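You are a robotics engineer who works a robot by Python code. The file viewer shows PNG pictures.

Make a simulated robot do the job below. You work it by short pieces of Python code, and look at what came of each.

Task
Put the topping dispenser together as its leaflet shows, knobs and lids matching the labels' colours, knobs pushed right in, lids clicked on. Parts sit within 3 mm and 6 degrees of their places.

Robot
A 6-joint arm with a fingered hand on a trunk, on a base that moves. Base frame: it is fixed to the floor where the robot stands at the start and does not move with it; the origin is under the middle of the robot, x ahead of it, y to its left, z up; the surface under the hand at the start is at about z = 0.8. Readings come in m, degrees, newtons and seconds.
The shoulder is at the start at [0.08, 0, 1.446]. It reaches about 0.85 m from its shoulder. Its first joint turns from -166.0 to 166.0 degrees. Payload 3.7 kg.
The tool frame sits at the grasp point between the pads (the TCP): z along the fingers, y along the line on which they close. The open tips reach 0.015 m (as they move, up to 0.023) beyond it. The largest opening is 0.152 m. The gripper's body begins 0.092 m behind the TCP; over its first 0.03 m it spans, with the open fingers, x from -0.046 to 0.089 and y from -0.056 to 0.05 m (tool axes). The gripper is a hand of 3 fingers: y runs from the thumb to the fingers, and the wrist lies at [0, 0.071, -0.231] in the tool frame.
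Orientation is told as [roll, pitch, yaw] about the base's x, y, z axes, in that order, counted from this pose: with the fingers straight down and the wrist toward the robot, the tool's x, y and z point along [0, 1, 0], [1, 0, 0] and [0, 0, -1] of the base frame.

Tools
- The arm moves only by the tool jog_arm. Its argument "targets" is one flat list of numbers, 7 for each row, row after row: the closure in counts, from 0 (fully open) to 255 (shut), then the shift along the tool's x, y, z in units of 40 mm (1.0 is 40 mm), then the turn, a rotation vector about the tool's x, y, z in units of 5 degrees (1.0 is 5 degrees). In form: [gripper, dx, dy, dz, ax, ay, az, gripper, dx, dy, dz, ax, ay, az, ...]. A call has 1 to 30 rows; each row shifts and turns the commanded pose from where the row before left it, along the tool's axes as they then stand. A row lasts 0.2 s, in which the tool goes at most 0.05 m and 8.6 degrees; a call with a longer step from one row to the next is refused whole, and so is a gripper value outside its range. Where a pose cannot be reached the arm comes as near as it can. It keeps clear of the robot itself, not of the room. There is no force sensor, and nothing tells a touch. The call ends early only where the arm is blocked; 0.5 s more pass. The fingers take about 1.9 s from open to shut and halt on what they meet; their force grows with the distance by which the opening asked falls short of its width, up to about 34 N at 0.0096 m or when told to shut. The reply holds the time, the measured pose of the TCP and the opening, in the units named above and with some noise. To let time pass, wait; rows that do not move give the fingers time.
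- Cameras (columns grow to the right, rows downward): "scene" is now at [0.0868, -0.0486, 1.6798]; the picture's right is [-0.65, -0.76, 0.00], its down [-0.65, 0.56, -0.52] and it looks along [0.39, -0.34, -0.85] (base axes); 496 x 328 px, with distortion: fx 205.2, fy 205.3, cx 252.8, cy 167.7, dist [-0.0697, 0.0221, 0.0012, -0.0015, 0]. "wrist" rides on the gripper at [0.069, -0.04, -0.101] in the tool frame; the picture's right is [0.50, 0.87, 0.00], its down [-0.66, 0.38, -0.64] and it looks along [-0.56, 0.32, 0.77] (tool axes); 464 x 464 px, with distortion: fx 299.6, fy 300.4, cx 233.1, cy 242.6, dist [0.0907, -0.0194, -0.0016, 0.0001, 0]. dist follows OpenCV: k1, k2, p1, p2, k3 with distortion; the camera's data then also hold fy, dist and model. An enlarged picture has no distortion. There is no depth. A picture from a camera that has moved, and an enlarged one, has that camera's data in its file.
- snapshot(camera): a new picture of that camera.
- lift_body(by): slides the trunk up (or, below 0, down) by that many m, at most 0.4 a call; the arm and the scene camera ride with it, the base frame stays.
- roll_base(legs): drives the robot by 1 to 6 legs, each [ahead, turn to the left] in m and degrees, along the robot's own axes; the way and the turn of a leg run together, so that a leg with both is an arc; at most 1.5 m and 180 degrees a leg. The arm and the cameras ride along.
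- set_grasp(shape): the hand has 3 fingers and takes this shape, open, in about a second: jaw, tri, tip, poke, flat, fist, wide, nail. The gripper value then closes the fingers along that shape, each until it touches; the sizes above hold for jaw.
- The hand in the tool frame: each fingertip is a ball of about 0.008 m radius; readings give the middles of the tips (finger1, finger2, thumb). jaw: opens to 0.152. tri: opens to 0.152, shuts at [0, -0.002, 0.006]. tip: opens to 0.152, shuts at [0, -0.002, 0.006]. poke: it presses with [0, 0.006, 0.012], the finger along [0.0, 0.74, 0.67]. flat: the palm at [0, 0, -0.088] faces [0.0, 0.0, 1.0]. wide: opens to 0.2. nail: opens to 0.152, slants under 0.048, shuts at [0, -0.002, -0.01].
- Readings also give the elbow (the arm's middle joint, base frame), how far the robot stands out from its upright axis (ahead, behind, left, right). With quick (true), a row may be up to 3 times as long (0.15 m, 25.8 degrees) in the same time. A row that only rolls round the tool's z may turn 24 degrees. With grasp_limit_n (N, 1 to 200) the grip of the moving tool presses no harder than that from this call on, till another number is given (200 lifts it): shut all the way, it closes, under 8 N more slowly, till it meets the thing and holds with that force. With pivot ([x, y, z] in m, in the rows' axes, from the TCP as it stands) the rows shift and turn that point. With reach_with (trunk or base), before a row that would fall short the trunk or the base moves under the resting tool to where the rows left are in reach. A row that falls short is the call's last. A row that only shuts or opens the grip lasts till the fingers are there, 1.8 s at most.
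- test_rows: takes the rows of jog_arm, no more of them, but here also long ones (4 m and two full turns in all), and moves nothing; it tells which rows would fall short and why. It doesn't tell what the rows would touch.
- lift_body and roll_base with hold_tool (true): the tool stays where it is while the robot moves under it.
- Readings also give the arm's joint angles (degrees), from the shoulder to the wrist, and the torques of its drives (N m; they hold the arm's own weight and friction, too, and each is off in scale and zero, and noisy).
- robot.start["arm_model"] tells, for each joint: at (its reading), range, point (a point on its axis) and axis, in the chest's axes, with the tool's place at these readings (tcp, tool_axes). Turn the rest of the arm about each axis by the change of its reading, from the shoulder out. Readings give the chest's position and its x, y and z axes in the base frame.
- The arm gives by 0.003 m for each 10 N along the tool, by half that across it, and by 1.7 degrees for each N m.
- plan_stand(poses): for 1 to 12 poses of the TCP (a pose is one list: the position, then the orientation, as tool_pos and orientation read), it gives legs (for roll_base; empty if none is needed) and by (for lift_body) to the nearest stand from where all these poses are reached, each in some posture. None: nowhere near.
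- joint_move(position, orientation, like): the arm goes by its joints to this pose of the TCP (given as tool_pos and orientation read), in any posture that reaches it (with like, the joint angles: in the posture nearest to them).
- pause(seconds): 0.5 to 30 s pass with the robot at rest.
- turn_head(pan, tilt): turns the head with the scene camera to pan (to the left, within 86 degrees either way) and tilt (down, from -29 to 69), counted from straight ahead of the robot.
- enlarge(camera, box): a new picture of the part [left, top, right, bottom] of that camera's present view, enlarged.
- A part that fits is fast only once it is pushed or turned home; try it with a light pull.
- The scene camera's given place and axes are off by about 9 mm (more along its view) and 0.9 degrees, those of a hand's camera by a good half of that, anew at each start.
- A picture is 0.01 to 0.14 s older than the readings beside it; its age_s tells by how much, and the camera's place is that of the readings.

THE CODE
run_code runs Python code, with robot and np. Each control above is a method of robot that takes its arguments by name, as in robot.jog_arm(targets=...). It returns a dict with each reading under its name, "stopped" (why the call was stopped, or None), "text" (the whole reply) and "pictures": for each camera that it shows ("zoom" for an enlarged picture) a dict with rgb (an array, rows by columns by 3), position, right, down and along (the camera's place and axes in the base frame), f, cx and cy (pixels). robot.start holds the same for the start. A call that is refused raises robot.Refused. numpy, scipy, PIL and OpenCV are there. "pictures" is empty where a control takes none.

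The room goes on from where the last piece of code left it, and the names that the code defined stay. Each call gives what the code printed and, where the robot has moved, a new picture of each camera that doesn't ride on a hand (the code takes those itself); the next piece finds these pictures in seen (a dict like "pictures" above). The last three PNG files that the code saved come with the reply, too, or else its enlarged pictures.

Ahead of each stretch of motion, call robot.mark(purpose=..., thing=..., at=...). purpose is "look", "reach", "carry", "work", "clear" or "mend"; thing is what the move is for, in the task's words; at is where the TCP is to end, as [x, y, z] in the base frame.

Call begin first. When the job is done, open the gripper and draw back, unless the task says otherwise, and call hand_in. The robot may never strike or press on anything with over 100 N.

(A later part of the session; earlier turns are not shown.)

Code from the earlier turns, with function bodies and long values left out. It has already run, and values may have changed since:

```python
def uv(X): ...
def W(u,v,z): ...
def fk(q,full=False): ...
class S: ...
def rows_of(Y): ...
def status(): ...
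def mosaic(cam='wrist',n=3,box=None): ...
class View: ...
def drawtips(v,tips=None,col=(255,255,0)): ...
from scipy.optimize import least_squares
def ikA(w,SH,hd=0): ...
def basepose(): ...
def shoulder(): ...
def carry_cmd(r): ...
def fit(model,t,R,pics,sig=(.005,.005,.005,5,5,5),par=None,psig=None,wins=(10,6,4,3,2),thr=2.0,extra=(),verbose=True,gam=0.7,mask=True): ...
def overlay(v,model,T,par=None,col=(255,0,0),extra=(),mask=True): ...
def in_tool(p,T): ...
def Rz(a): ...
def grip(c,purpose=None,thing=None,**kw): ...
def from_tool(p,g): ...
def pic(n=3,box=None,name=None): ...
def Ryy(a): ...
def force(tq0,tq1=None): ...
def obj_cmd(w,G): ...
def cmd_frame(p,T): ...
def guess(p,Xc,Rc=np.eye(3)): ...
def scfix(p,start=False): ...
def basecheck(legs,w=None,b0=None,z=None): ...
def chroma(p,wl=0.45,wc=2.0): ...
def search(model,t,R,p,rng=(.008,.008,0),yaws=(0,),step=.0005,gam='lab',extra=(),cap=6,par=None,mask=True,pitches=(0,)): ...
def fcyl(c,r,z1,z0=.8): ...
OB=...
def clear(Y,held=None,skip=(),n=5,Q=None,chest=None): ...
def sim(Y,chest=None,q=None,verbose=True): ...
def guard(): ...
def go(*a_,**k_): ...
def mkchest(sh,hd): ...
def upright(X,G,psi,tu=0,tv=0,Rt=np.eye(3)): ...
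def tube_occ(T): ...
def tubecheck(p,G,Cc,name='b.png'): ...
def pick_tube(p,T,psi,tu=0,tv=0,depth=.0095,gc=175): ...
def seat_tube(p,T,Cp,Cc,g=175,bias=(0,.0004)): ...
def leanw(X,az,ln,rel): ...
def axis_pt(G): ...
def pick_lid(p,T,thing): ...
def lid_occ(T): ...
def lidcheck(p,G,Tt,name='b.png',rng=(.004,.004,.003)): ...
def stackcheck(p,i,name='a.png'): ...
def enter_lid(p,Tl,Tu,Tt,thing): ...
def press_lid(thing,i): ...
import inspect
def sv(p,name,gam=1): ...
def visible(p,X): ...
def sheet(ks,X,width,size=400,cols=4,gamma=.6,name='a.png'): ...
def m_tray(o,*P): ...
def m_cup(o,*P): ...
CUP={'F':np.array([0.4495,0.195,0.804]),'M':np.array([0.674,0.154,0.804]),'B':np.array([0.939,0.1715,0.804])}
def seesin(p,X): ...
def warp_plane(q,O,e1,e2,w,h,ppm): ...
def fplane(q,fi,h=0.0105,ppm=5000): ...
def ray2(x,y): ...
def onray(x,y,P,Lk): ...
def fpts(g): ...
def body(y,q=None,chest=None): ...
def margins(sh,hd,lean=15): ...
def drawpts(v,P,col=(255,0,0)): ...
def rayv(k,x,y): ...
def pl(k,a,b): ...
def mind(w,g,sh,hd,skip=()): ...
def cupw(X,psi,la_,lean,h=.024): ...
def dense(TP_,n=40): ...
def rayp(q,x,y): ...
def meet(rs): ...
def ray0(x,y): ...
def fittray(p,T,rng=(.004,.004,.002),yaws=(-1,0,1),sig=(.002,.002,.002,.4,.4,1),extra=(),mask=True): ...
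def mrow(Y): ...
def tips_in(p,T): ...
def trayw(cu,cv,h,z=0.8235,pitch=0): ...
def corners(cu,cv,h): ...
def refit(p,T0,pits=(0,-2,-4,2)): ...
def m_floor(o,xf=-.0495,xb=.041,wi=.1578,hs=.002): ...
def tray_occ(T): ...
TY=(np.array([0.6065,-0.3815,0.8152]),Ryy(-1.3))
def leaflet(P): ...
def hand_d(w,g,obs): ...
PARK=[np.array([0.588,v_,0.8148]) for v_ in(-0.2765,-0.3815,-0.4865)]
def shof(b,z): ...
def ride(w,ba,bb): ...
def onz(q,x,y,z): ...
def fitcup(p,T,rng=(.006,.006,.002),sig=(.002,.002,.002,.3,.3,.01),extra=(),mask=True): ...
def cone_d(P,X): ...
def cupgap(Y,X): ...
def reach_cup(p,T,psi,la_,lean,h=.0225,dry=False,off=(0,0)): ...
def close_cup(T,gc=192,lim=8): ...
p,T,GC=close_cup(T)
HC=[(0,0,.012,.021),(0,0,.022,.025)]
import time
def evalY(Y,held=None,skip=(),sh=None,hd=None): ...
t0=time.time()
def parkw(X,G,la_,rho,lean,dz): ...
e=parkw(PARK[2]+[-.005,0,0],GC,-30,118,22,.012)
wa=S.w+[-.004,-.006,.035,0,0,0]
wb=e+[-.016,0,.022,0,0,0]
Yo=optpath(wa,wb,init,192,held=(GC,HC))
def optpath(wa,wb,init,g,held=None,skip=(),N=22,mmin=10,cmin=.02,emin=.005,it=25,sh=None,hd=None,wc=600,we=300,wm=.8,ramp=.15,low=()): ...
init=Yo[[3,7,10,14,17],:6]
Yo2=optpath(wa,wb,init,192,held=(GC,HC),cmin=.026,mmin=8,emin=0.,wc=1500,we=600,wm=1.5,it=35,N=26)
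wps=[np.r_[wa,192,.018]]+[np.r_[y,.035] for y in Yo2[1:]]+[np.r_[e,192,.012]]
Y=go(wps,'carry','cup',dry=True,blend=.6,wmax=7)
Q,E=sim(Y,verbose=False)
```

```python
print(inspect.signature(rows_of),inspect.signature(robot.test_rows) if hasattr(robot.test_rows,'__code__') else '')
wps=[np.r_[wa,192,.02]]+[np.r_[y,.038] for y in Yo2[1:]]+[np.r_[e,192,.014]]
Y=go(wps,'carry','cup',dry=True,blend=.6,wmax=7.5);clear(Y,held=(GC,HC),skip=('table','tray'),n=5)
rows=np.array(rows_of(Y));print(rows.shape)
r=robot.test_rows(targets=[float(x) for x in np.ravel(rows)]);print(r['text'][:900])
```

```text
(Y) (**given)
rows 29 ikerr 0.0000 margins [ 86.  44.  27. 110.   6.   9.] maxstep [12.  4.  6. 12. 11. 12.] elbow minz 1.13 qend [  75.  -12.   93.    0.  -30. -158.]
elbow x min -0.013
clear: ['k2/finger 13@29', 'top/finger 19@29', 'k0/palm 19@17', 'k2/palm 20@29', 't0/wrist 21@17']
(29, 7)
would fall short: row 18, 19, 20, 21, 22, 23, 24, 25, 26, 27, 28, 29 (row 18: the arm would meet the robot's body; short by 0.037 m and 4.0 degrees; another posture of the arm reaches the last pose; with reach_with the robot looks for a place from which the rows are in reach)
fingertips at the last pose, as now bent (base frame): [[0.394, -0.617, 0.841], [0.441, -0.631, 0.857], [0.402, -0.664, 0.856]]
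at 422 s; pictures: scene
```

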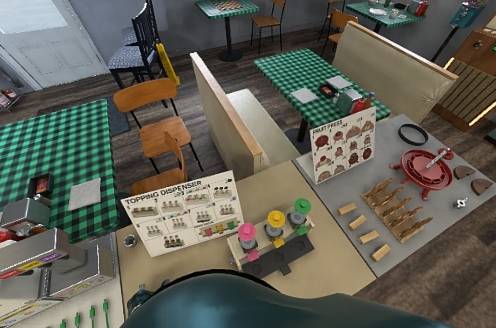

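```python
b0=np.array(basepose());legs=[[-0.16,0]];basecheck(legs);b1=b0-np.r_[.16*np.cos(np.radians(b0[2])),.16*np.sin(np.radians(b0[2])),0];sh1=shof(b1,shoulder()[2])
wa=S.w+[0,-.008,.055,0,0,0];w1=ride(wa,b0,b1);print(w1)
for i in range(3):
  for la_ in(0,-10,-20):
    e=parkw(PARK[i],GC,la_,118,22,.002);o,d,Q=evalY([np.r_[e,192],np.r_[e,160],np.r_[e+[-.02,0,.04,0,0,0],160]],skip=('tray','handle','table'),sh=sh1,hd=b1[2]);print(i,la_,o[:,0].round(),o[:,1].round(3),d.round(3),Q[0].round())
```

```text
end [ 0.224 -0.159 -1.046] shoulder [ 0.304 -0.16   1.474] column to table edge 0.051 base to leg 0.028
[  0.5168   0.1489   0.8861 174.      12.3022  18.2388]
0 0 [49. 49. 39.] [ 0.014  0.014 -0.012] [0.018 0.012 0.032] [  17.  -17.   -0.   96.  -39.  -36. -105.]
0 -10 [50. 50. 40.] [ 0.019  0.019 -0.009] [0.012 0.007 0.025] [ 10. -16.  -0.  95. -49. -48. -88.]
0 -20 [52. 52. 41.] [0.03  0.03  0.002] [0.006 0.002 0.021] [  5. -14.  -0.  93. -52. -60. -77.]
1 0 [21. 21. 14.] [0.067 0.067 0.051] [0.019 0.019 0.038] [  42.   -9.   -0.   88.   -5.  -28. -151.]
1 -10 [51. 51. 40.] [0.064 0.064 0.046] [0.019 0.019 0.03 ] [  36.   -9.   -0.   89.  -28.  -32. -121.]
1 -20 [57. 57. 46.] [0.066 0.066 0.045] [0.017 0.017 0.021] [  31.   -9.   -0.   88.  -42.  -41. -100.]
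2 0 [-7. -7. -7.] [0.117 0.117 0.103] [0.019 0.015 0.035] [ 56.   5.  -0.  73.  19. -28. 179.]
2 -10 [21. 21. 14.] [0.115 0.115 0.1  ] [0.019 0.019 0.03 ] [  52.    4.   -0.   75.   -5.  -27. -151.]
2 -20 [49. 49. 38.] [0.116 0.116 0.099] [0.017 0.017 0.021] [  48.    3.   -0.   75.  -27.  -31. -123.]
at 422 s; pictures: none, as the robot has not moved
```

```python
go([np.r_[S.w+[0,-.002,.02,0,0,0],192,.012],np.r_[S.w+[.004,-.012,.055,0,0,0],192,.02]],'carry','cup',blend=.5)
p=pic(2,box=[70,20,430,400]);T=fitcup(p,from_tool(p,GC),rng=(.003,.003,.003),sig=(.002,.002,.002,3,3,.01));print('tips',tips_in(p,T).tolist(),'lean',np.degrees(T[1][:2,2]).round(1))
if abs(in_tool(p,T)[0]-GC[0]).max()<.004:
    GC=in_tool(p,T);legs=[[-0.20,0]]
    robot.mark(purpose='carry',thing='cup',at=[float(x) for x in W(*(S.w[:3]+[-.2,0,0]))])
    r=robot.roll_base(legs=legs);print(r['stopped']);carry_cmd(r);status();print(basepose(),shoulder());S.stand='E'
    e=parkw(PARK[2]+[-.004,0,0],GC,-12,118,22,.012);wb=e+[-.018,0.004,.024,0,0,0]
    wps=[[0.52,0.04,0.895,150,16,11,192],[0.545,-0.13,0.90,122,17,1,192],[0.54,-0.30,0.895,110,19,-3,192],[0.55,-0.42,0.885,107,20,-4,192],np.r_[wb,192,.025],np.r_[e,192,.012]]
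    Y=go(wps,'carry','cup',dry=True,blend=.7);clear(Y,held=(GC,HC),skip=('table','tray'),n=7);mrow(Y)
    print(robot.test_rows(targets=[float(x) for x in np.ravel(rows_of(Y))])['text'][:300])
```

```text
rows 5 ikerr 0.0000 margins [ 93.  60.  53. 109.  52.  87.] maxstep [1. 1. 5. 2. 2. 4.] elbow minz 1.13 qend [-69.  -6.  94. -49. -63. -85.]
elbow x min 0.081
cmd [  0.6808   0.142    0.8861 174.      12.3022  18.2388] meas-cmd mm/deg [-4.2  0.9  0.5  0.1 -0.3 -0.1] width 0.0434 q [-69.4  -5.6  94.2 -48.8 -63.6 -85.5] 
tips [[0.0236, 0.0143, 0.0067], [-0.0257, 0.0142, 0.0057], [-0.0004, -0.0294, 0.0057]] chest [ 0.3845 -0.1615  1.4737] tq [0.28, 3.49, 1.68, 6.6, -0.81, 0.44, 0.01] out [0.351, 0.268, 0.364, 0.304]
fit [0.6766 0.1423 0.8584] shift mm [ 0.3  0.2 -0.2] turn [ 0.2 -0.3 -0. ] +- [0.2 0.3 0.3 0.3 0.3 0. ]  n 107/148 med 0.48
tips [[-15.2, -19.5, 11.8], [-11.5, 27.0, 27.7], [29.3, -2.6, 26.8]] lean [-1.2 -1.4]
None
cmd [  0.4741   0.1442   0.8854 174.0893  12.3806  18.2575] meas-cmd mm/deg [-3.2  1.4  1.5 -0.  -0.3 -0.1] width 0.0434 q [-69.4  -5.6  94.1 -48.8 -63.6 -85.4] 
tips [[0.0236, 0.0143, 0.0067], [-0.0257, 0.0142, 0.0057], [-0.0004, -0.0294, 0.0057]] chest [ 0.1771 -0.1596  1.4724] tq [0.51, 3.74, 2.31, 6.32, -1.04, 0.53, 0.06] out [0.35, 0.268, 0.364, 0.304]
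[ 0.1771 -0.1596 -0.9738] [ 0.2571 -0.161   1.4725]
rows 22 ikerr 0.0000 margins [ 96.  47.  38. 115.  38.  32.] maxstep [11.  4.  5.  6.  6.  8.] elbow minz 1.13 qend [  45.    8.   72.  -18.  -30. -134.]
elbow x min 0.002
clear: ['cupF/held 21@0', 'k2/palm 24@22', 'k2/finger 24@22', 'k1/finger 30@18', 'top/finger 31@22', 'wallR/finger 32@22', 'handle/held 32@16']
[52, 50, 47, 44, 41, 39, 38, 38, 38, 38, 37, 37, 38, 40, 43, 46, 39, 35, 33, 32, 34, 37, 38]
every row is in reach
fingertips at the last pose, as now bent (base frame): [[0.39, -0.622, 0.841], [0.438, -0.621, 0.856], [0.411, -0.665, 0.855]]
at 426 s; pictures: scene, 1924_zoom.png, 1925_zoom.png, 1926_zoom.png
```

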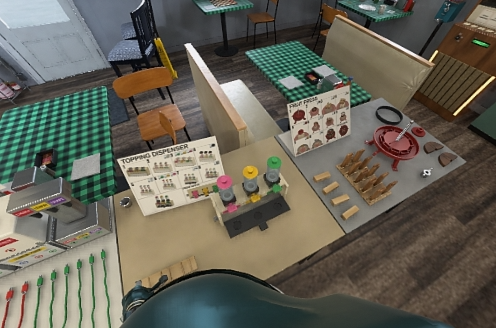

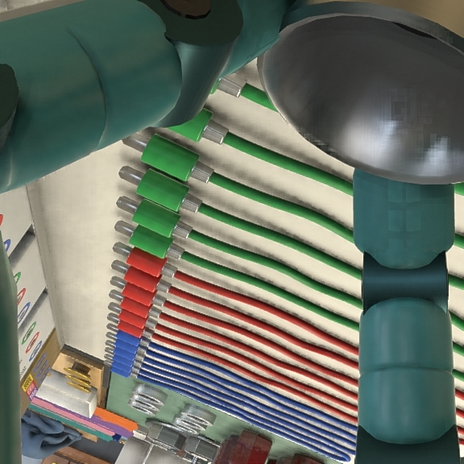

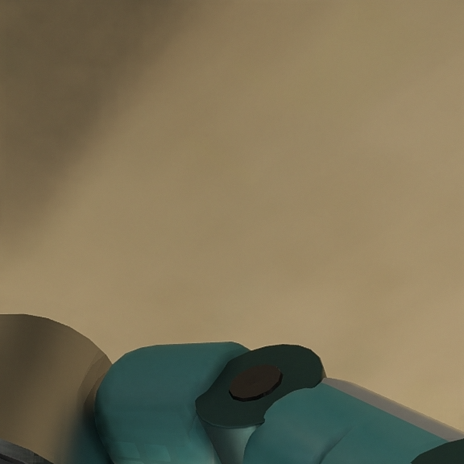

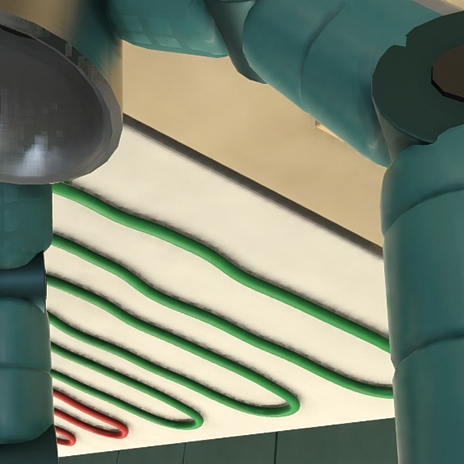

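```python
go(wps,'carry','cup',blend=.7)
def cup_occ(T): return [('cyl',T[0]+T[1][:,2]*z,T[1][:,2],r_,.0062) for z,r_ in((.006,.0198),(.018,.022),(.030,.0243))]
def cuptray(p,G,i,others=(),rng=(.005,.005,.003),name='a.png',TYc=None):
    TYc=TY if TYc is None else TYc
    Cu=fitcup(p,from_tool(p,G),rng=(.002,.002,.002),sig=(.002,.002,.002,2,2,.01));T0=guess(p,*TYc)
    ex=cup_occ(Cu)+[o for X in others for o in cup_occ((X+T0[0]-TYc[0],np.eye(3)))]
    Tt=fittray(p,T0,rng=rng,yaws=(0,),sig=(.002,.002,.002,.3,.3,.5),extra=ex)
    rel=Tt[1].T@(Cu[0]-Tt[0])-[0,.105*(1-i),0];ln=np.degrees((Tt[1].T@Cu[1])[:2,2]);print('cup foot - recess (mm)',(rel*1e3).round(1),'lean',ln.round(1))
    overlay(overlay(View(p,Cu[0]+[.01,0,.01],0.17,size=900,gamma=.7),m_cup,Cu),m_tray,Tt,col=(0,255,0),extra=ex).save(name);return Cu,Tt,rel,ln
p=pic(3);Cu,Tt,rel,ln=cuptray(p,GC,2)
```

```text
rows 22 ikerr 0.0000 margins [ 96.  47.  38. 115.  38.  32.] maxstep [11.  4.  5.  6.  6.  8.] elbow minz 1.13 qend [  45.    8.   72.  -18.  -30. -134.]
elbow x min 0.002
cmd [  0.583   -0.4862   0.8542 105.9479  19.5153  -3.8859] meas-cmd mm/deg [-1.4  2.1  1.4  0.1 -0.1 -0.1] width 0.0429 q [  45.7    7.3   73.2  -17.9  -30.6 -135. ] 
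tips [[0.0236, 0.0143, 0.0067], [-0.0251, 0.0147, 0.0052], [-0.0004, -0.0294, 0.0057]] chest [ 0.1796 -0.1585  1.473 ] tq [0.42, 7.31, 2.08, 6.92, -0.32, 1.26, 0.08] out [0.447, 0.268, 0.304, 0.395]
fit [ 0.5815 -0.4859  0.8281] shift mm [-0.4 -0.7  1.7] turn [ 0.1 -1.  -0. ] +- [0.3 0.2 0.3 0.3 0.3 0. ]  n 104/156 med 0.55
fit [ 0.6049 -0.3818  0.8152] shift mm [ 0.1  0.3 -0.2] turn [-0.2 -0.3 -0.1] +- [0.2 0.1 0.2 0.1 0.2 0.1]  n 322/424 med 0.34
cup foot - recess (mm) [-23.3   0.8  12.4] lean [ 0.6 -0.3]
at 431 s; pictures: scene, a.png
```

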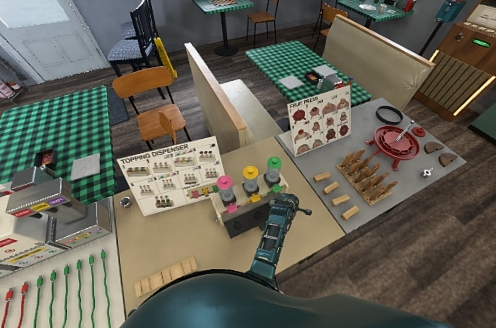

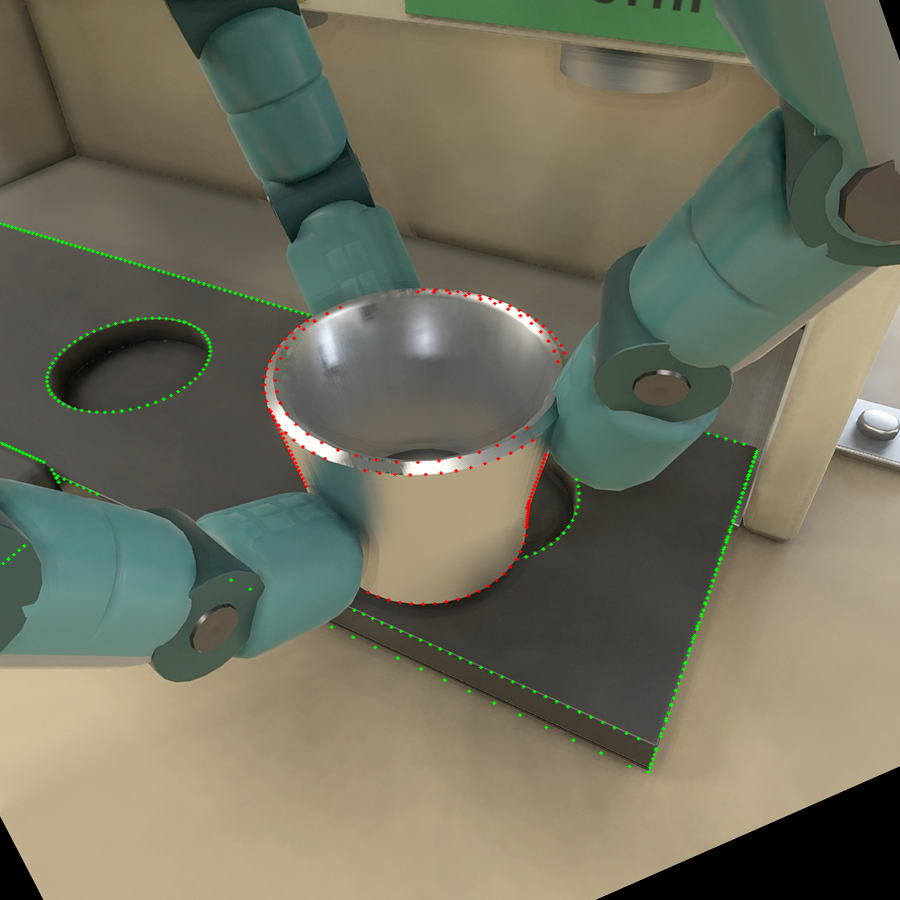

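```python
def set_cup(p,Cu,Tt,rel,ln,i,d=-.0175,others=()):
    G=in_tool(p,Cu);w=S.w.copy();tq=S.r['joint torques'];dv=Tt[1]@(np.array([d,0,0])-rel)
    go([np.r_[w+np.r_[dv[:2],dv[2]+.004,0,0,0],S.g,.005],np.r_[w+np.r_[dv[:2],dv[2]-.001,0,0,0],S.g,.003]],'carry','cup',blend=.4);print(force(tq))
    p=pic(3);return (p,G)+cuptray(p,G,i,others)
p,GC,Cu,Tt,rel,ln=set_cup(p,Cu,Tt,rel,ln,2)
```

```text
rows 5 ikerr 0.0000 margins [118.  74.  64. 143.  82.  38.] maxstep [0. 1. 2. 1. 1. 1.] elbow minz 1.14 qend [  45.   10.   66.  -21.  -27. -131.]
elbow x min 0.137
cmd [  0.5891  -0.4872   0.841  105.9479  19.5153  -3.8859] meas-cmd mm/deg [-1.7  1.5  1.8  0.1 -0.1 -0.1] width 0.0432 q [  45.1    8.9   68.2  -20.8  -27.6 -131.5] 
tips [[0.0236, 0.0143, 0.0067], [-0.0251, 0.0147, 0.0052], [-0.0004, -0.0294, 0.0057]] chest [ 0.1798 -0.1586  1.473 ] tq [0.45, 6.94, 1.69, 7.0, -0.33, 1.0, 0.13] out [0.453, 0.268, 0.304, 0.396]
[ 1.2 -1.9 -2. ]
fit [ 0.5876 -0.4847  0.8139] shift mm [-0.4  0.3  0.5] turn [0.7 0.4 0. ] +- [0.4 0.3 0.3 0.3 0.3 0. ]  n 108/161 med 0.41
fit [ 0.6045 -0.3811  0.8149] shift mm [-0.1 -0.3  0.2] turn [-0.1 -0.2  0. ] +- [0.1 0.  0.2 0.1 0.2 0.1]  n 303/393 med 0.20
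cup foot - recess (mm) [-17.2   1.5  -1.2] lean [ 0.8 -0.9]
at 432 s; pictures: scene, a.png
```

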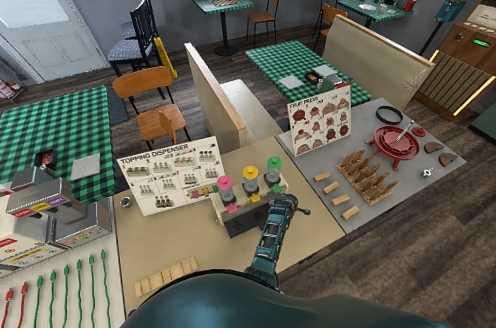

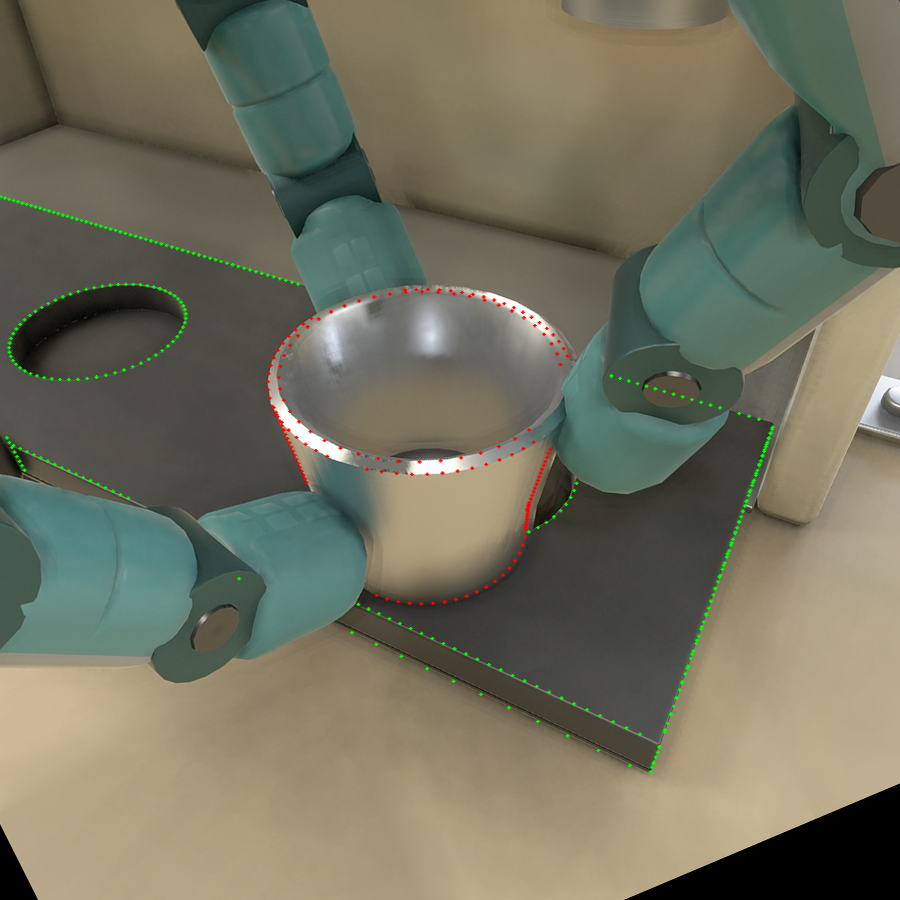

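```python
grip(152,'clear','cup')
p=pic(3);Cu=fitcup(p,Cu,rng=(.002,.002,.002),sig=(.002,.002,.002,2,2,.01));rel=Tt[1].T@(Cu[0]-Tt[0])-[0,-.105,0];print((rel*1e3).round(1),np.degrees((Tt[1].T@Cu[1])[:2,2]).round(1))
overlay(View(p,Cu[0]+[.01,0,.01],0.13,size=700,gamma=.7),m_cup,Cu).save('a.png')
Cc=cmd_frame(p,Cu)[0];OB['p2']=fcyl(tuple(Cu[0][:2]),.024,.851)
sh=shoulder();az=np.degrees(np.arctan2(*(CUP['F'][:2]-sh[:2])[::-1]));laF=round(az);print(az)
pre=cupw(CUP['F'],laF+118,laF,22)+np.r_[-.014*np.cos(np.radians(az)),-.014*np.sin(np.radians(az)),.055,0,0,0];w=S.w.copy()
wps=[np.r_[w+[-.005,.001,.018,0,0,0],150,.012],np.r_[w+[-.028,.012,.048,0,0,0],150,.025],[0.545,-0.33,0.90,110,18,-3,150],[0.545,-0.13,0.90,124,16,2,150],[0.50,0.05,0.90,153,14,12,150],np.r_[pre,150,.03]]
Y=go(wps,'reach','cup',dry=True,blend=.6);print(cupgap(Y[:7],Cc));clear(Y,skip=('table','tray','p2'),n=6);mrow(Y)
print(robot.test_rows(targets=[float(x) for x in np.ravel(rows_of(Y))])['text'][:200])
```

```text
cmd [  0.5891  -0.4872   0.841  105.9479  19.5153  -3.8859] meas-cmd mm/deg [-1.9  1.7  1.7  0.1 -0.1 -0.1] width 0.0615 q [  45.1    8.9   68.2  -20.8  -27.6 -131.5] 
tips [[0.0327, 0.0186, 0.006], [-0.0324, 0.0187, 0.0063], [-0.0001, -0.0385, 0.0057]] chest [ 0.1796 -0.1584  1.473 ] tq [0.27, 7.52, 2.03, 6.66, -0.29, 1.13, 0.11] out [0.458, 0.268, 0.304, 0.395]
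fit [ 0.5896 -0.4867  0.8116] shift mm [ 0.5 -0.  -0.4] turn [0.8 1.1 0. ] +- [0.6 0.3 0.4 0.5 0.8 0. ]  n 81/228 med 0.46
[-15.2  -0.5  -3.7] [ 1.9 -1.8]
61.84039287834936
rows 23 ikerr 0.0000 margins [ 88.  47.  37. 115.  38.  32.] maxstep [10.  5.  8.  5.  6.  7.] elbow minz 1.13 qend [-76.  -3.  92. -49. -64. -85.]
elbow x min 0.005
[4.1, 3.4, 8.5, 21.2, 34.8, 39.5, 56.9]
clear: ['k2/palm 17@0', 'top/finger 21@0', 'wallR/finger 22@0', 'k2/finger 24@2', 'k1/finger 25@3', 'cupF/finger 29@23']
[41, 39, 37, 33, 31, 35, 41, 42, 39, 37, 36, 36, 37, 37, 37, 38, 38, 38, 39, 41, 43, 46, 49, 51]
every row is in reach
fingertips at the last pose, as now bent (base frame): [[0.45, 0.02, 0.87], [0.467, 0.082, 0.893], [0.512, 0.033, 0.891]]
at 434 s; pictures: scene, a.png
```

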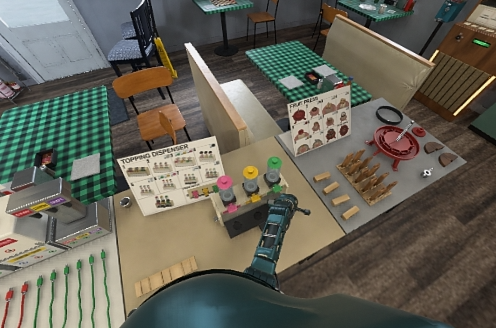

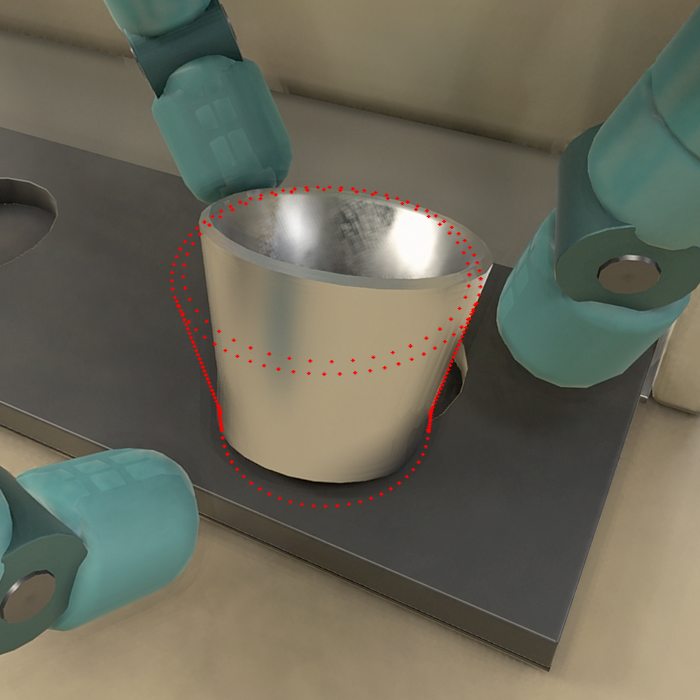

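```python
import io,contextlib
def cupany(p,Tt,i,ds=(-.016,-.011,-.006,0),tilts=(0,10,17,24,30),azs=(0,),extra=(),verbose=True,mask=True):
    chroma(p,wl=1.2,wc=2.0);res=[]
    for d in ds:
        for tl in tilts:
          for az in azs:
            if tl==0 and az!=azs[0]: continue
            R=Tt[1]@Rz(az)@Ryy(tl)@Rz(-az);zc=-.008+.019*np.sin(np.radians(tl)) if (tl>0 or abs(d)<.003) else 0
            X=Tt[0]+Tt[1]@[d,.105*(1-i),zc];s=io.StringIO()
            try:
                with contextlib.redirect_stdout(s):
                    T=search(m_cup,X,R,p,(.003,.003,.002),step=.001,extra=extra,mask=mask);T=fit(m_cup,*T,p,wins=(7,5,4,3,2),sig=(.003,.003,.003,5,5,.01),gam='lab',extra=extra,mask=mask)
            except Exception: continue
            t=s.getvalue();n=t.split(' n ')[1].split()[0].split('/');res.append((int(n[0])/int(n[1]),T,t.strip()))
    b=max(res,key=lambda x:x[0]);T=b[1];rel=Tt[1].T@(T[0]-Tt[0])-[0,.105*(1-i),0];ln=np.degrees(np.arcsin((Tt[1].T@T[1])[:2,2]))
    if verbose: print(b[2]);print('cup %d foot - recess (mm)'%i,(rel*1e3).round(1),'lean',ln.round(1))
    return T,rel,ln
Tt=fittray(p,Tt,rng=(.002,.002,.001),yaws=(0,),extra=cup_occ(Cu))
Cu,rel,ln=cupany(p,Tt,2,ds=(-.016,-.011),tilts=(17,24,30));print(tips_in(p,Cu))
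drawtips(overlay(overlay(View(p,Cu[0]+[.01,0,.01],0.11,size=900,gamma=.7),m_cup,Cu),m_tray,Tt,col=(0,255,0),extra=cup_occ(Cu))).save('a.png')
ps=scfix(mosaic('scene',1,[255,190,300,235]));sv(ps,'b.png',.8)
```

```text
fit [ 0.6045 -0.3815  0.8149] shift mm [-0.4  0.   0.2] turn [-0.  -0.1 -0. ] +- [0.1 0.1 0.1 0.1 0.1 0.1]  n 361/452 med 0.30
fit [ 0.5884 -0.4867  0.8139] shift mm [-2.3 -0.1  2. ] turn [ 1.   0.2 -0. ] +- [0.3 0.2 0.2 0.3 0.3 0. ]  n 127/214 med 0.45
cup 2 foot - recess (mm) [-16.2  -0.1  -1.3] lean [17.2 -0.9]
[[-38.2   8.8   0.3]
 [ 13.7  27.7  34.7]
 [ -1.2 -36.1  31.1]]
b.png (324, 496, 3) scene [ 0.282 -0.194  1.712]
at 434 s; pictures: a.png, b.png
```

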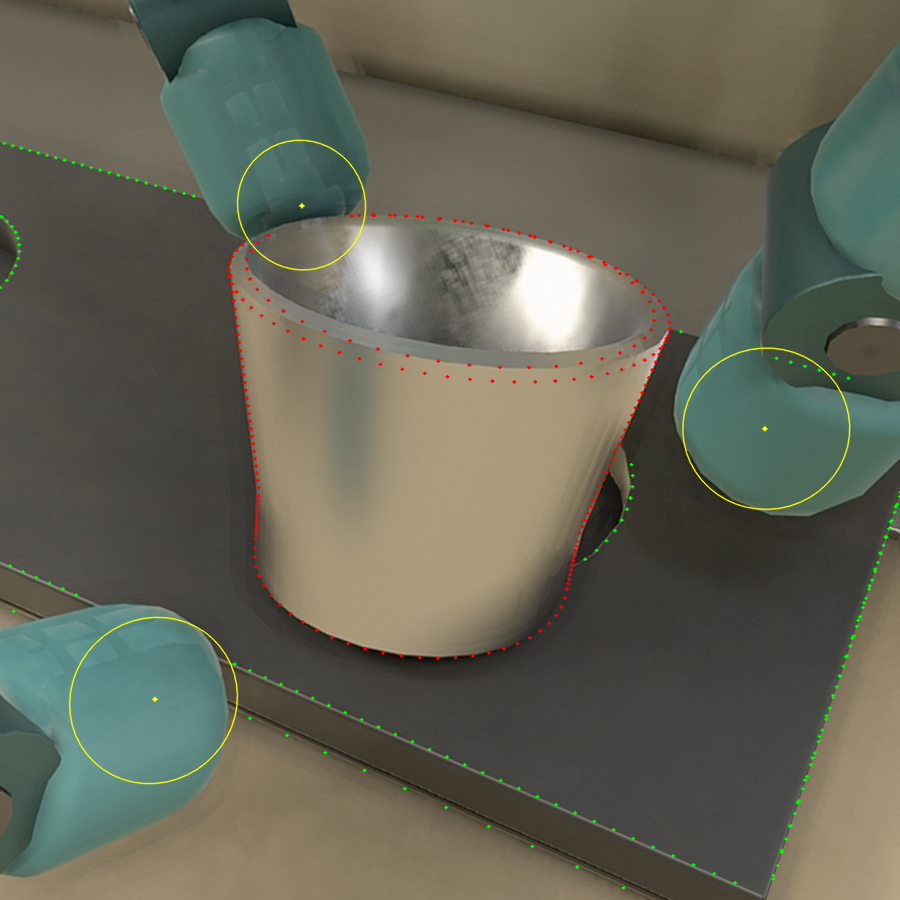

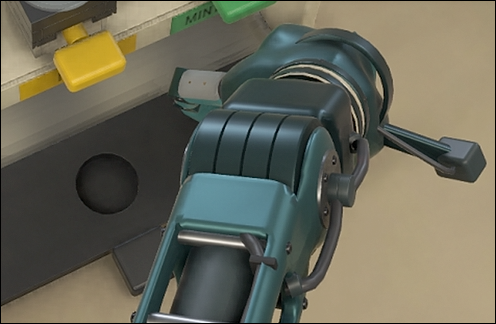

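```python
def m_cup2(o,*P):
    cs,occ=m_cup(o,*P);return cs,occ
trocc=[('box',Tt[0]+Tt[1]@[0,0,-.006],[.04,.156,.006],Tt[1])]
for tl in(19,21,23):
    R=Tt[1]@Ryy(tl);X=Tt[0]+Tt[1]@[-.0175,-.105,-.001]
    T=search(m_cup,X,R,p,(.002,.002,.0015),step=.0005,extra=trocc);T=fit(m_cup,*T,p,wins=(4,3,2,2),sig=(.002,.002,.002,3,3,.01),gam='lab',extra=trocc)
    rel=Tt[1].T@(T[0]-Tt[0])-[0,-.105,0];Rr=Tt[1].T@T[1];print((rel*1e3).round(1),np.degrees(np.arcsin(Rr[:2,2])).round(1),'leading edge',((rel+Rr@[.019,0,0])*1e3).round(1),np.hypot(*tips_in(p,T)[:,:2].T).round(1),tips_in(p,T)[:,2])
    if tl==21: Cu=T
overlay(overlay(View(p,Cu[0]+[.01,0,.01],0.08,size=900,gamma=.6),m_cup,Cu,extra=trocc),m_tray,Tt,col=(0,255,0),extra=cup_occ(Cu)).save('a.png')
```

```text
fit [ 0.5872 -0.4873  0.8151] shift mm [-0.9 -0.3  0.9] turn [ 0.2  0.  -0. ] +- [0.2 0.2 0.2 0.2 0.2 0. ]  n 163/206 med 0.31
[-17.4  -0.8  -0.1] [19.  -0.1] leading edge [ 0.5 -0.8 -6.3] [37.9 31.3 35.9] [-1.6 34.7 29.8]
fit [ 0.5867 -0.4875  0.8144] shift mm [-0.5 -0.4  0.7] turn [-0.6 -0.5  0. ] +- [0.3 0.2 0.2 0.3 0.3 0. ]  n 149/219 med 0.41
[-18.   -0.9  -0.8] [20.5  0.5] leading edge [-0.2 -1.  -7.5] [37.6 30.7 36.1] [-1.6 36.3 30.2]
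fit [ 0.5882 -0.4869  0.8136] shift mm [ 0.5  0.1 -0.1] turn [-0.3 -0.6  0. ] +- [0.5 0.2 0.4 0.3 0.3 0. ]  n 125/216 med 0.44
[-16.5  -0.4  -1.6] [22.4  0.3] leading edge [ 1.1 -0.4 -8.9] [39.1 29.2 36.8] [-2.6 36.7 30.5]
at 434 s; pictures: a.png
```

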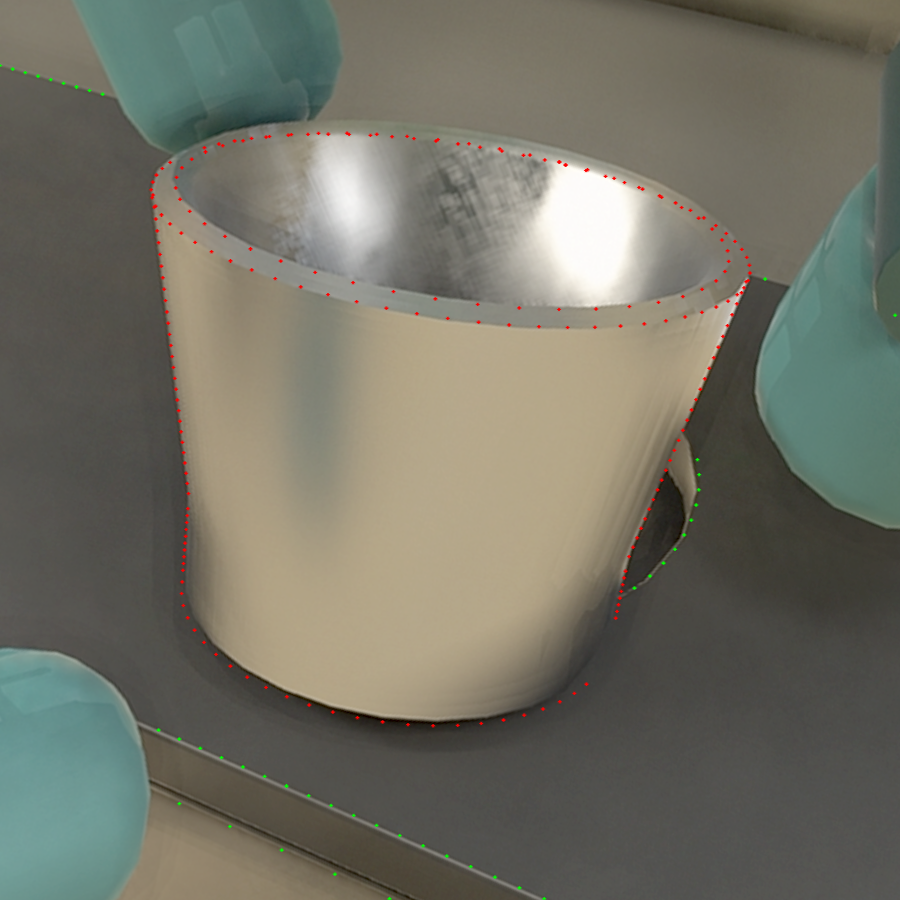

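```python
def cupgapT(Y,T):
    out=[]
    for y in Y:
        C,rad,nm=body(y);k=[i for i,n in enumerate(nm) if n=='finger'];out.append(round(float((cone_d((C[k]-T[0])@T[1],np.zeros(3))-rad[k]).min()*1e3),1))
    return out
Cc=cmd_frame(p,Cu);OB['p2']=fcyl((Cu[0][0]+.008,Cu[0][1]),.029,.857)
wps=[np.r_[w+[0,.002,.005,0,0,0],138,.005],np.r_[w+[-.004,.003,.022,0,0,0],138,.012],np.r_[w+[-.028,.012,.052,0,0,0],144,.025],[0.545,-0.33,0.905,110,18,-3,150],[0.545,-0.13,0.90,124,16,2,150],[0.50,0.05,0.90,153,14,12,150],np.r_[pre,150,.03]]
Y=go(wps,'reach','cup',dry=True,blend=.5);print(cupgapT(Y[:9],Cc));clear(Y,skip=('table','tray','p2'),n=4)
go(wps,'reach','cup',blend=.5)
p=pic(3);T=fitcup(p,guess(p,CUP['F']),rng=(.012,.012,0),sig=(.003,.003,.0015,.3,.3,.01));print(cmd_frame(p,T)[0])
drawtips(overlay(View(p,T[0]+[0,0,.03],0.2,size=700,gamma=.8),m_cup,T)).save('a.png')
ps=scfix(mosaic('scene',1,[255,190,300,235]));sv(ps,'b.png',.8)
```

```text
rows 24 ikerr 0.0000 margins [ 88.  47.  36. 115.  38.  31.] maxstep [10.  5.  7.  5.  5.  7.] elbow minz 1.13 qend [-76.  -3.  92. -49. -64. -85.]
elbow x min 0.005
[-0.3, 2.4, 6.6, 11.6, 22.9, 33.3, 39.1, 60.3, 91.2]
clear: ['k2/palm 17@0', 'top/finger 19@3', 'wallR/finger 22@1', 'k2/finger 24@0']
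rows 24 ikerr 0.0000 margins [ 88.  47.  36. 115.  38.  31.] maxstep [10.  5.  7.  5.  5.  7.] elbow minz 1.13 qend [-76.  -3.  92. -49. -64. -85.]
elbow x min 0.005
cmd [  0.4418   0.1807   0.8886 180.      10.3284  19.4248] meas-cmd mm/deg [-2.4  1.8  2.1  0.1 -0.2 -0.1] width 0.0632 q [-76.3  -3.3  92.9 -48.7 -64.9 -85.7] 
tips [[0.0339, 0.0195, 0.0056], [-0.0343, 0.0194, 0.0066], [0.0001, -0.0399, 0.0058]] chest [ 0.1797 -0.158   1.473 ] tq [0.63, 4.23, 1.8, 7.02, -0.78, 0.75, 0.05] out [0.324, 0.268, 0.4, 0.304]
fit [0.4493 0.1977 0.8034] shift mm [-0.1  1.7 -2.6] turn [-0.1 -0.2  0. ] +- [0.1 0.4 0.4 0.2 0.2 0. ]  n 170/228 med 0.41
[0.4528 0.1973 0.8014]
b.png (324, 496, 3) scene [ 0.282 -0.194  1.712]
at 440 s; pictures: scene, a.png, b.png
```

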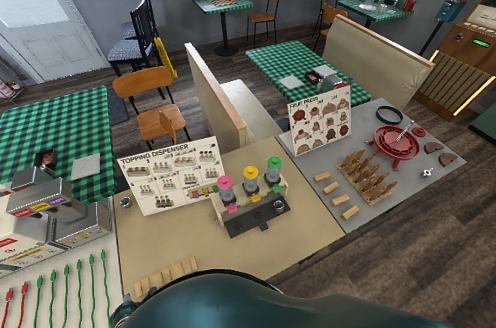

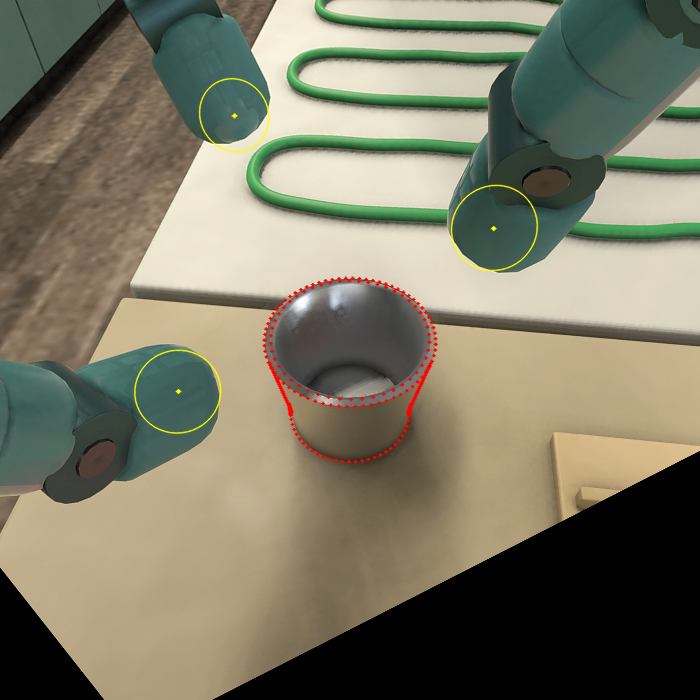

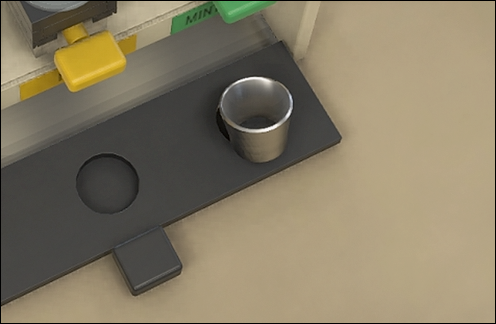

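```python
p,T=reach_cup(p,T,180,laF,22,h=.023)
```

```text
rows 7 ikerr 0.0000 margins [ 88.  63.  57. 109.  52.  88.] maxstep [0. 1. 4. 1. 2. 2.] elbow minz 1.13 qend [-75.   3.  72. -55. -54. -73.]
elbow x min 0.084
gap to cup [34.7, 28.8, 16.7, 8.9, 8.0, 5.4, 4.1, 4.0]
clear: ['table/finger -2@7', 'rack/finger 18@7', 'rack/cam 83@7', 'table/cam 88@7', 'table/palm 89@7']
rows 7 ikerr 0.0000 margins [ 88.  63.  57. 109.  52.  88.] maxstep [0. 1. 4. 1. 2. 2.] elbow minz 1.13 qend [-75.   3.  72. -55. -54. -73.]
elbow x min 0.084
cmd [  0.4522   0.1962   0.8299 180.      10.3284  19.4248] meas-cmd mm/deg [-1.6  3.   1.5 -0.  -0.3  0.1] width 0.0547 q [-75.1   2.8  72.6 -54.8 -55.1 -73.5] 
tips [[0.0301, 0.0166, 0.0063], [-0.0291, 0.0177, 0.0063], [0.0006, -0.0347, 0.0061]] chest [ 0.1796 -0.1584  1.473 ] tq [0.24, 5.2, 1.94, 6.5, -0.79, 0.54, -0.02] out [0.332, 0.268, 0.414, 0.304]
[-0.4  0.1  0.3]
fit [0.4485 0.2004 0.8017] shift mm [ 0.3 -0.8  1. ] turn [ 0. -0. -0.] +- [0.1 0.3 0.2 0.2 0.2 0. ]  n 119/218 med 0.56
tips [[-13.9, -29.1, 11.9], [-16.7, 26.8, 31.3], [35.7, -2.9, 30.7]] radii [32.2 31.6 35.8]
at 441 s; pictures: scene, a.png
```

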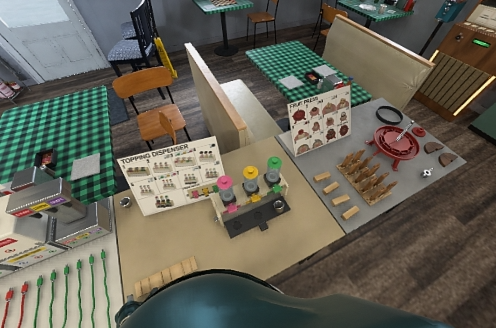

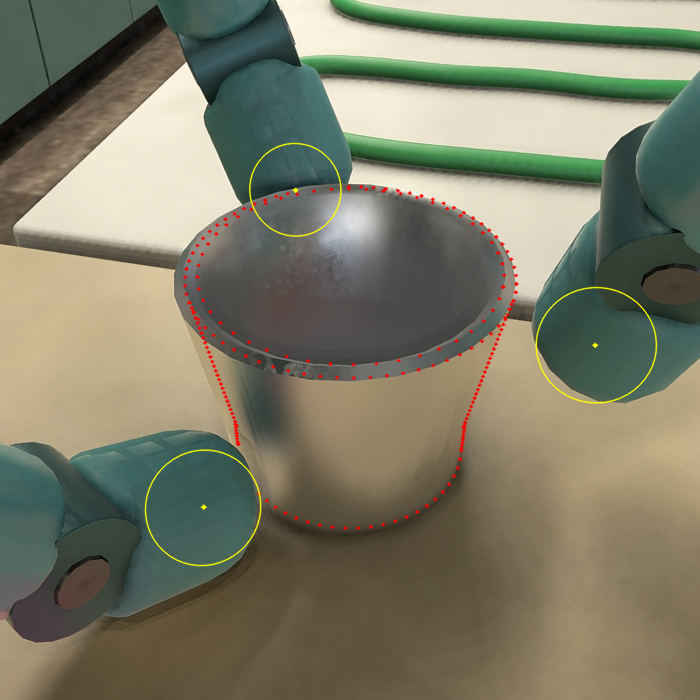

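```python
def fitcup(p,T,rng=(.006,.006,.002),sig=(.002,.002,.002,.3,.3,.01),extra=(),mask=True):
    chroma(p,wl=1.2,wc=2.0);d=uv(np.array(p['position']))-T[0];d/=np.linalg.norm(d);res=[]
    for k in(-.003,0,.003):
        s=io.StringIO()
        with contextlib.redirect_stdout(s):
            T1=search(m_cup,T[0]+d*k,T[1],p,(rng[0],rng[1],min(rng[2],.001)),step=.0007,extra=extra,mask=mask);T1=fit(m_cup,*T1,p,wins=(7,5,4,3,2),sig=sig,gam='lab',extra=extra,mask=mask)
        t=s.getvalue();n=t.split(' n ')[1].split()[0].split('/');res.append((int(n[0])/int(n[1]),T1,t.strip()))
    b=max(res,key=lambda x:x[0]);print(b[2]);return b[1]
T=fitcup(p,(T[0]+[0,-.002,.002],T[1]),rng=(.003,.003,.001));print('tips',tips_in(p,T).tolist(),'radii',np.hypot(*tips_in(p,T)[:,:2].T).round(1))
drawtips(overlay(View(p,T[0]+[0,0,.02],0.11,size=700,gamma=.8),m_cup,T)).save('a.png')
rr=np.hypot(*tips_in(p,T)[:,:2].T)-np.array([27.1,30.6,30.6])
if rr.min()>1 and np.ptp(rr)<5: p,T,GC=close_cup(T)
```

```text
fit [0.4485 0.1968 0.8041] shift mm [-0.2  0.7 -0.7] turn [-0.2 -0.1  0. ] +- [0.1 0.2 0.2 0.2 0.2 0. ]  n 143/199 med 0.58
tips [[-14.0, -25.5, 9.5], [-16.7, 30.3, 29.0], [35.7, 0.6, 28.3]] radii [29.1 34.6 35.7]
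cmd [  0.4522   0.1962   0.8299 180.      10.3284  19.4248] meas-cmd mm/deg [-1.6  2.7  1.5 -0.  -0.3 -0. ] width 0.0429 q [-75.1   2.7  72.6 -54.8 -55.1 -73.6] 
tips [[0.0261, 0.0153, 0.006], [-0.0255, 0.0142, 0.0056], [-0.0001, -0.028, 0.0056]] chest [ 0.1796 -0.1582  1.473 ] tq [0.49, 5.34, 1.46, 5.51, -0.84, 0.43, 0.13] out [0.329, 0.268, 0.412, 0.304]
fit [0.4488 0.1965 0.8043] shift mm [ 0.5  0.5 -0.2] turn [ 0.4 -0.9  0. ] +- [0.2 0.3 0.2 0.3 0.3 0. ]  n 126/167 med 0.29
tips [[-12.8, -21.8, 11.5], [-13.0, 26.8, 28.9], [29.3, 1.5, 27.1]] lean [-0.8 -0.4] [0.4488 0.1965 0.8043]
at 442 s; pictures: scene, a.png, b.png
```

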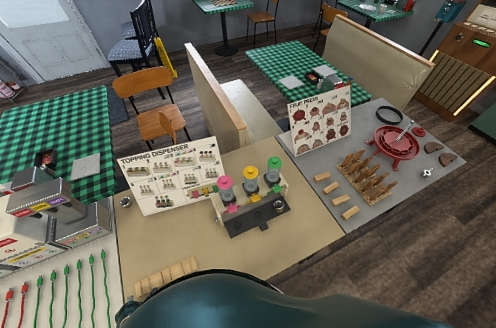

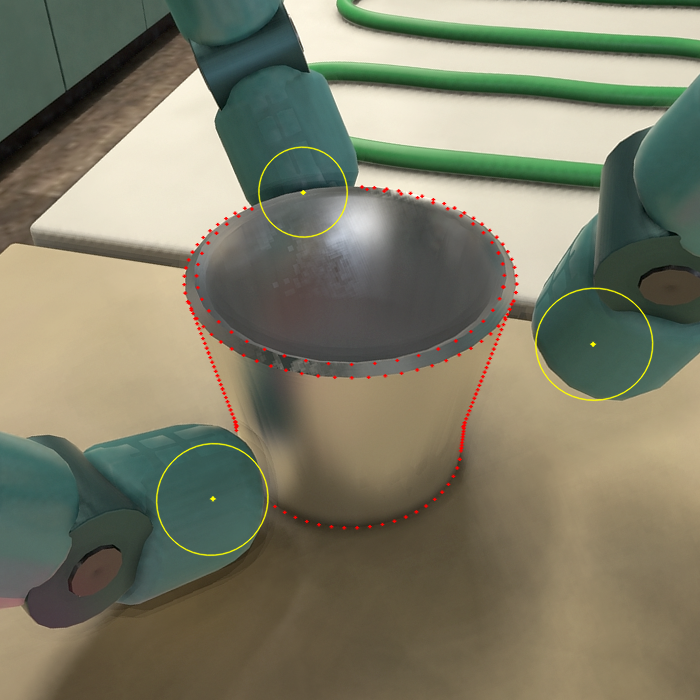

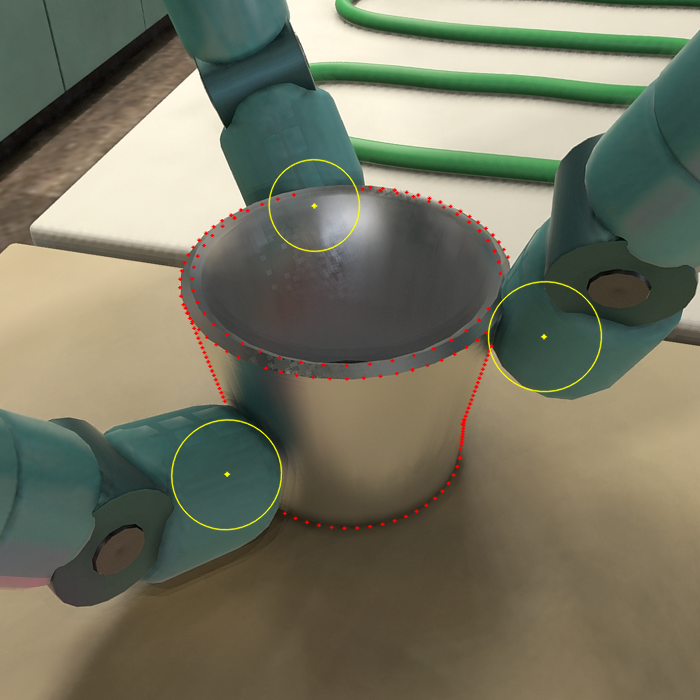

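```python
OB.pop('cupF',None)
PARK=[np.array([0.5795,v_,0.8145]) for v_ in(-0.2765,-0.3815,-0.4865)]
for su in(0.26,0.22):
 for z in(1.473,1.345):
  sh_=np.array([su,-0.16,z]);print(sh_)
  for i in(0,1):
    L=[]
    for la_ in(5,-5,-15):
        e=cupw(PARK[i],119+la_,la_,24);o,d,Q=evalY([np.r_[e,160],np.r_[e+[-.02,0,.04,0,0,0],160]],skip=('tray','handle','table'),sh=sh_,hd=-1);L.append('la%d m%d e%.3f c%d J7 %d'%(la_,o[:,0].min(),o[:,1].min(),d.min()*1e3,Q[0][6]))
    print('  spot',i,' | '.join(L))
  S.wide=True
  for psi in(60,180):
    o,d,Q=evalY([np.r_[u_,v_,z_,psi,0,0,0] for u_,v_,z_ in[(.41,-.382,.807),(.492,-.382,.807),(.51,-.277,.822),(.545,-.277,.822),(.51,-.382,.822),(.545,-.382,.822),(.51,-.487,.822),(.545,-.487,.822)]],skip=('tray','handle','table','p2'),sh=sh_,hd=-1);print('  push psi',psi,o[:,0].round(),o[:,1].round(3),(d*1e3).round(),Q[:,6].round())
  S.wide=False
```

```text
[ 0.26  -0.16   1.473]
  spot 0 la5 m43 e0.007 c28 J7 -111 | la-5 m43 e0.007 c20 J7 -89 | la-15 m44 e0.016 c14 J7 -76
  spot 1 la5 m3 e0.066 c22 J7 -164 | la-5 m33 e0.059 c19 J7 -127 | la-15 m49 e0.057 c19 J7 -100
  push psi 60 [42. 37. 21. 21. 33. 33. 34. 16.] [0.078 0.138 0.118 0.154 0.149 0.181 0.192 0.227] [137.  70.  27.  -8.  46.  17.  45.  17.] [-90. -81. -69. -67. -82. -79. -88. -82.]
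  push psi 180 [47. 58. 38. 32. 57. 52. 45. 33.] [0.076 0.096 0.048 0.073 0.101 0.121 0.144 0.166] [137.  66.  27.  -8.  46.  13.  45.  17.] [ 97. 110. 134. 140. 115. 120. 102. 104.]
[ 0.26  -0.16   1.345]
  spot 0 la5 m15 e0.010 c28 J7 -131 | la-5 m15 e0.011 c20 J7 -113 | la-15 m17 e0.020 c14 J7 -100
  spot 1 la5 m10 e0.071 c22 J7 -159 | la-5 m22 e0.064 c19 J7 -140 | la-15 m22 e0.062 c19 J7 -122
  push psi 60 [20. 15. -1. -1. 12. 11. 23. 23.] [0.067 0.123 0.111 0.144 0.139 0.167 0.174 0.199] [137.  70.  27.  -8.  46.  17.  45.  17.] [-108. -100.  -88.  -86. -101.  -98. -108. -104.]
  push psi 180 [26. 34. 25. 20. 33. 36. 31. 35.] [0.071 0.088 0.041 0.067 0.097 0.114 0.135 0.152] [137.  66.  27.  -8.  46.  13.  45.  17.] [115. 128. 147. 152. 132. 136. 121. 124.]
[ 0.22  -0.16   1.473]
  spot 0 la5 m47 e0.040 c28 J7 -107 | la-5 m48 e0.044 c20 J7 -88 | la-15 m50 e0.054 c14 J7 -76
  spot 1 la5 m15 e0.087 c22 J7 -150 | la-5 m43 e0.084 c19 J7 -116 | la-15 m55 e0.085 c19 J7 -94
  push psi 60 [39. 36. 21. 23. 34. 31. 13. -7.] [0.105 0.175 0.16  0.199 0.186 0.224 0.233 0.284] [137.  70.  27.  -8.  46.  17.  45.  17.] [-86. -77. -67. -65. -78. -74. -81. -69.]
  push psi 180 [53. 56. 32. 27. 52. 48. 31. 17.] [0.082 0.117 0.076 0.105 0.124 0.148 0.169 0.196] [137.  66.  27.  -8.  46.  13.  45.  17.] [104. 116. 140. 145. 120. 124. 105. 105.]
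[ 0.22  -0.16   1.345]
  spot 0 la5 m20 e0.046 c28 J7 -128 | la-5 m21 e0.050 c20 J7 -112 | la-15 m23 e0.061 c14 J7 -100
  spot 1 la5 m16 e0.093 c22 J7 -152 | la-5 m28 e0.090 c19 J7 -134 | la-15 m28 e0.092 c19 J7 -118
  push psi 60 [17. 13. -1. -0. 11. 11. 23. 24.] [0.092 0.155 0.149 0.182 0.171 0.201 0.203 0.23 ] [137.  70.  27.  -8.  46.  17.  45.  17.] [-104.  -97.  -86.  -84.  -97.  -94. -104.  -99.]
  push psi 180 [30. 38. 20. 17. 36. 32. 35. 39.] [0.075 0.106 0.07  0.099 0.117 0.139 0.155 0.174] [137.  66.  27.  -8.  46.  13.  45.  17.] [121. 133. 152. 155. 136. 140. 125. 127.]
at 442 s; pictures: none, as the robot has not moved
```

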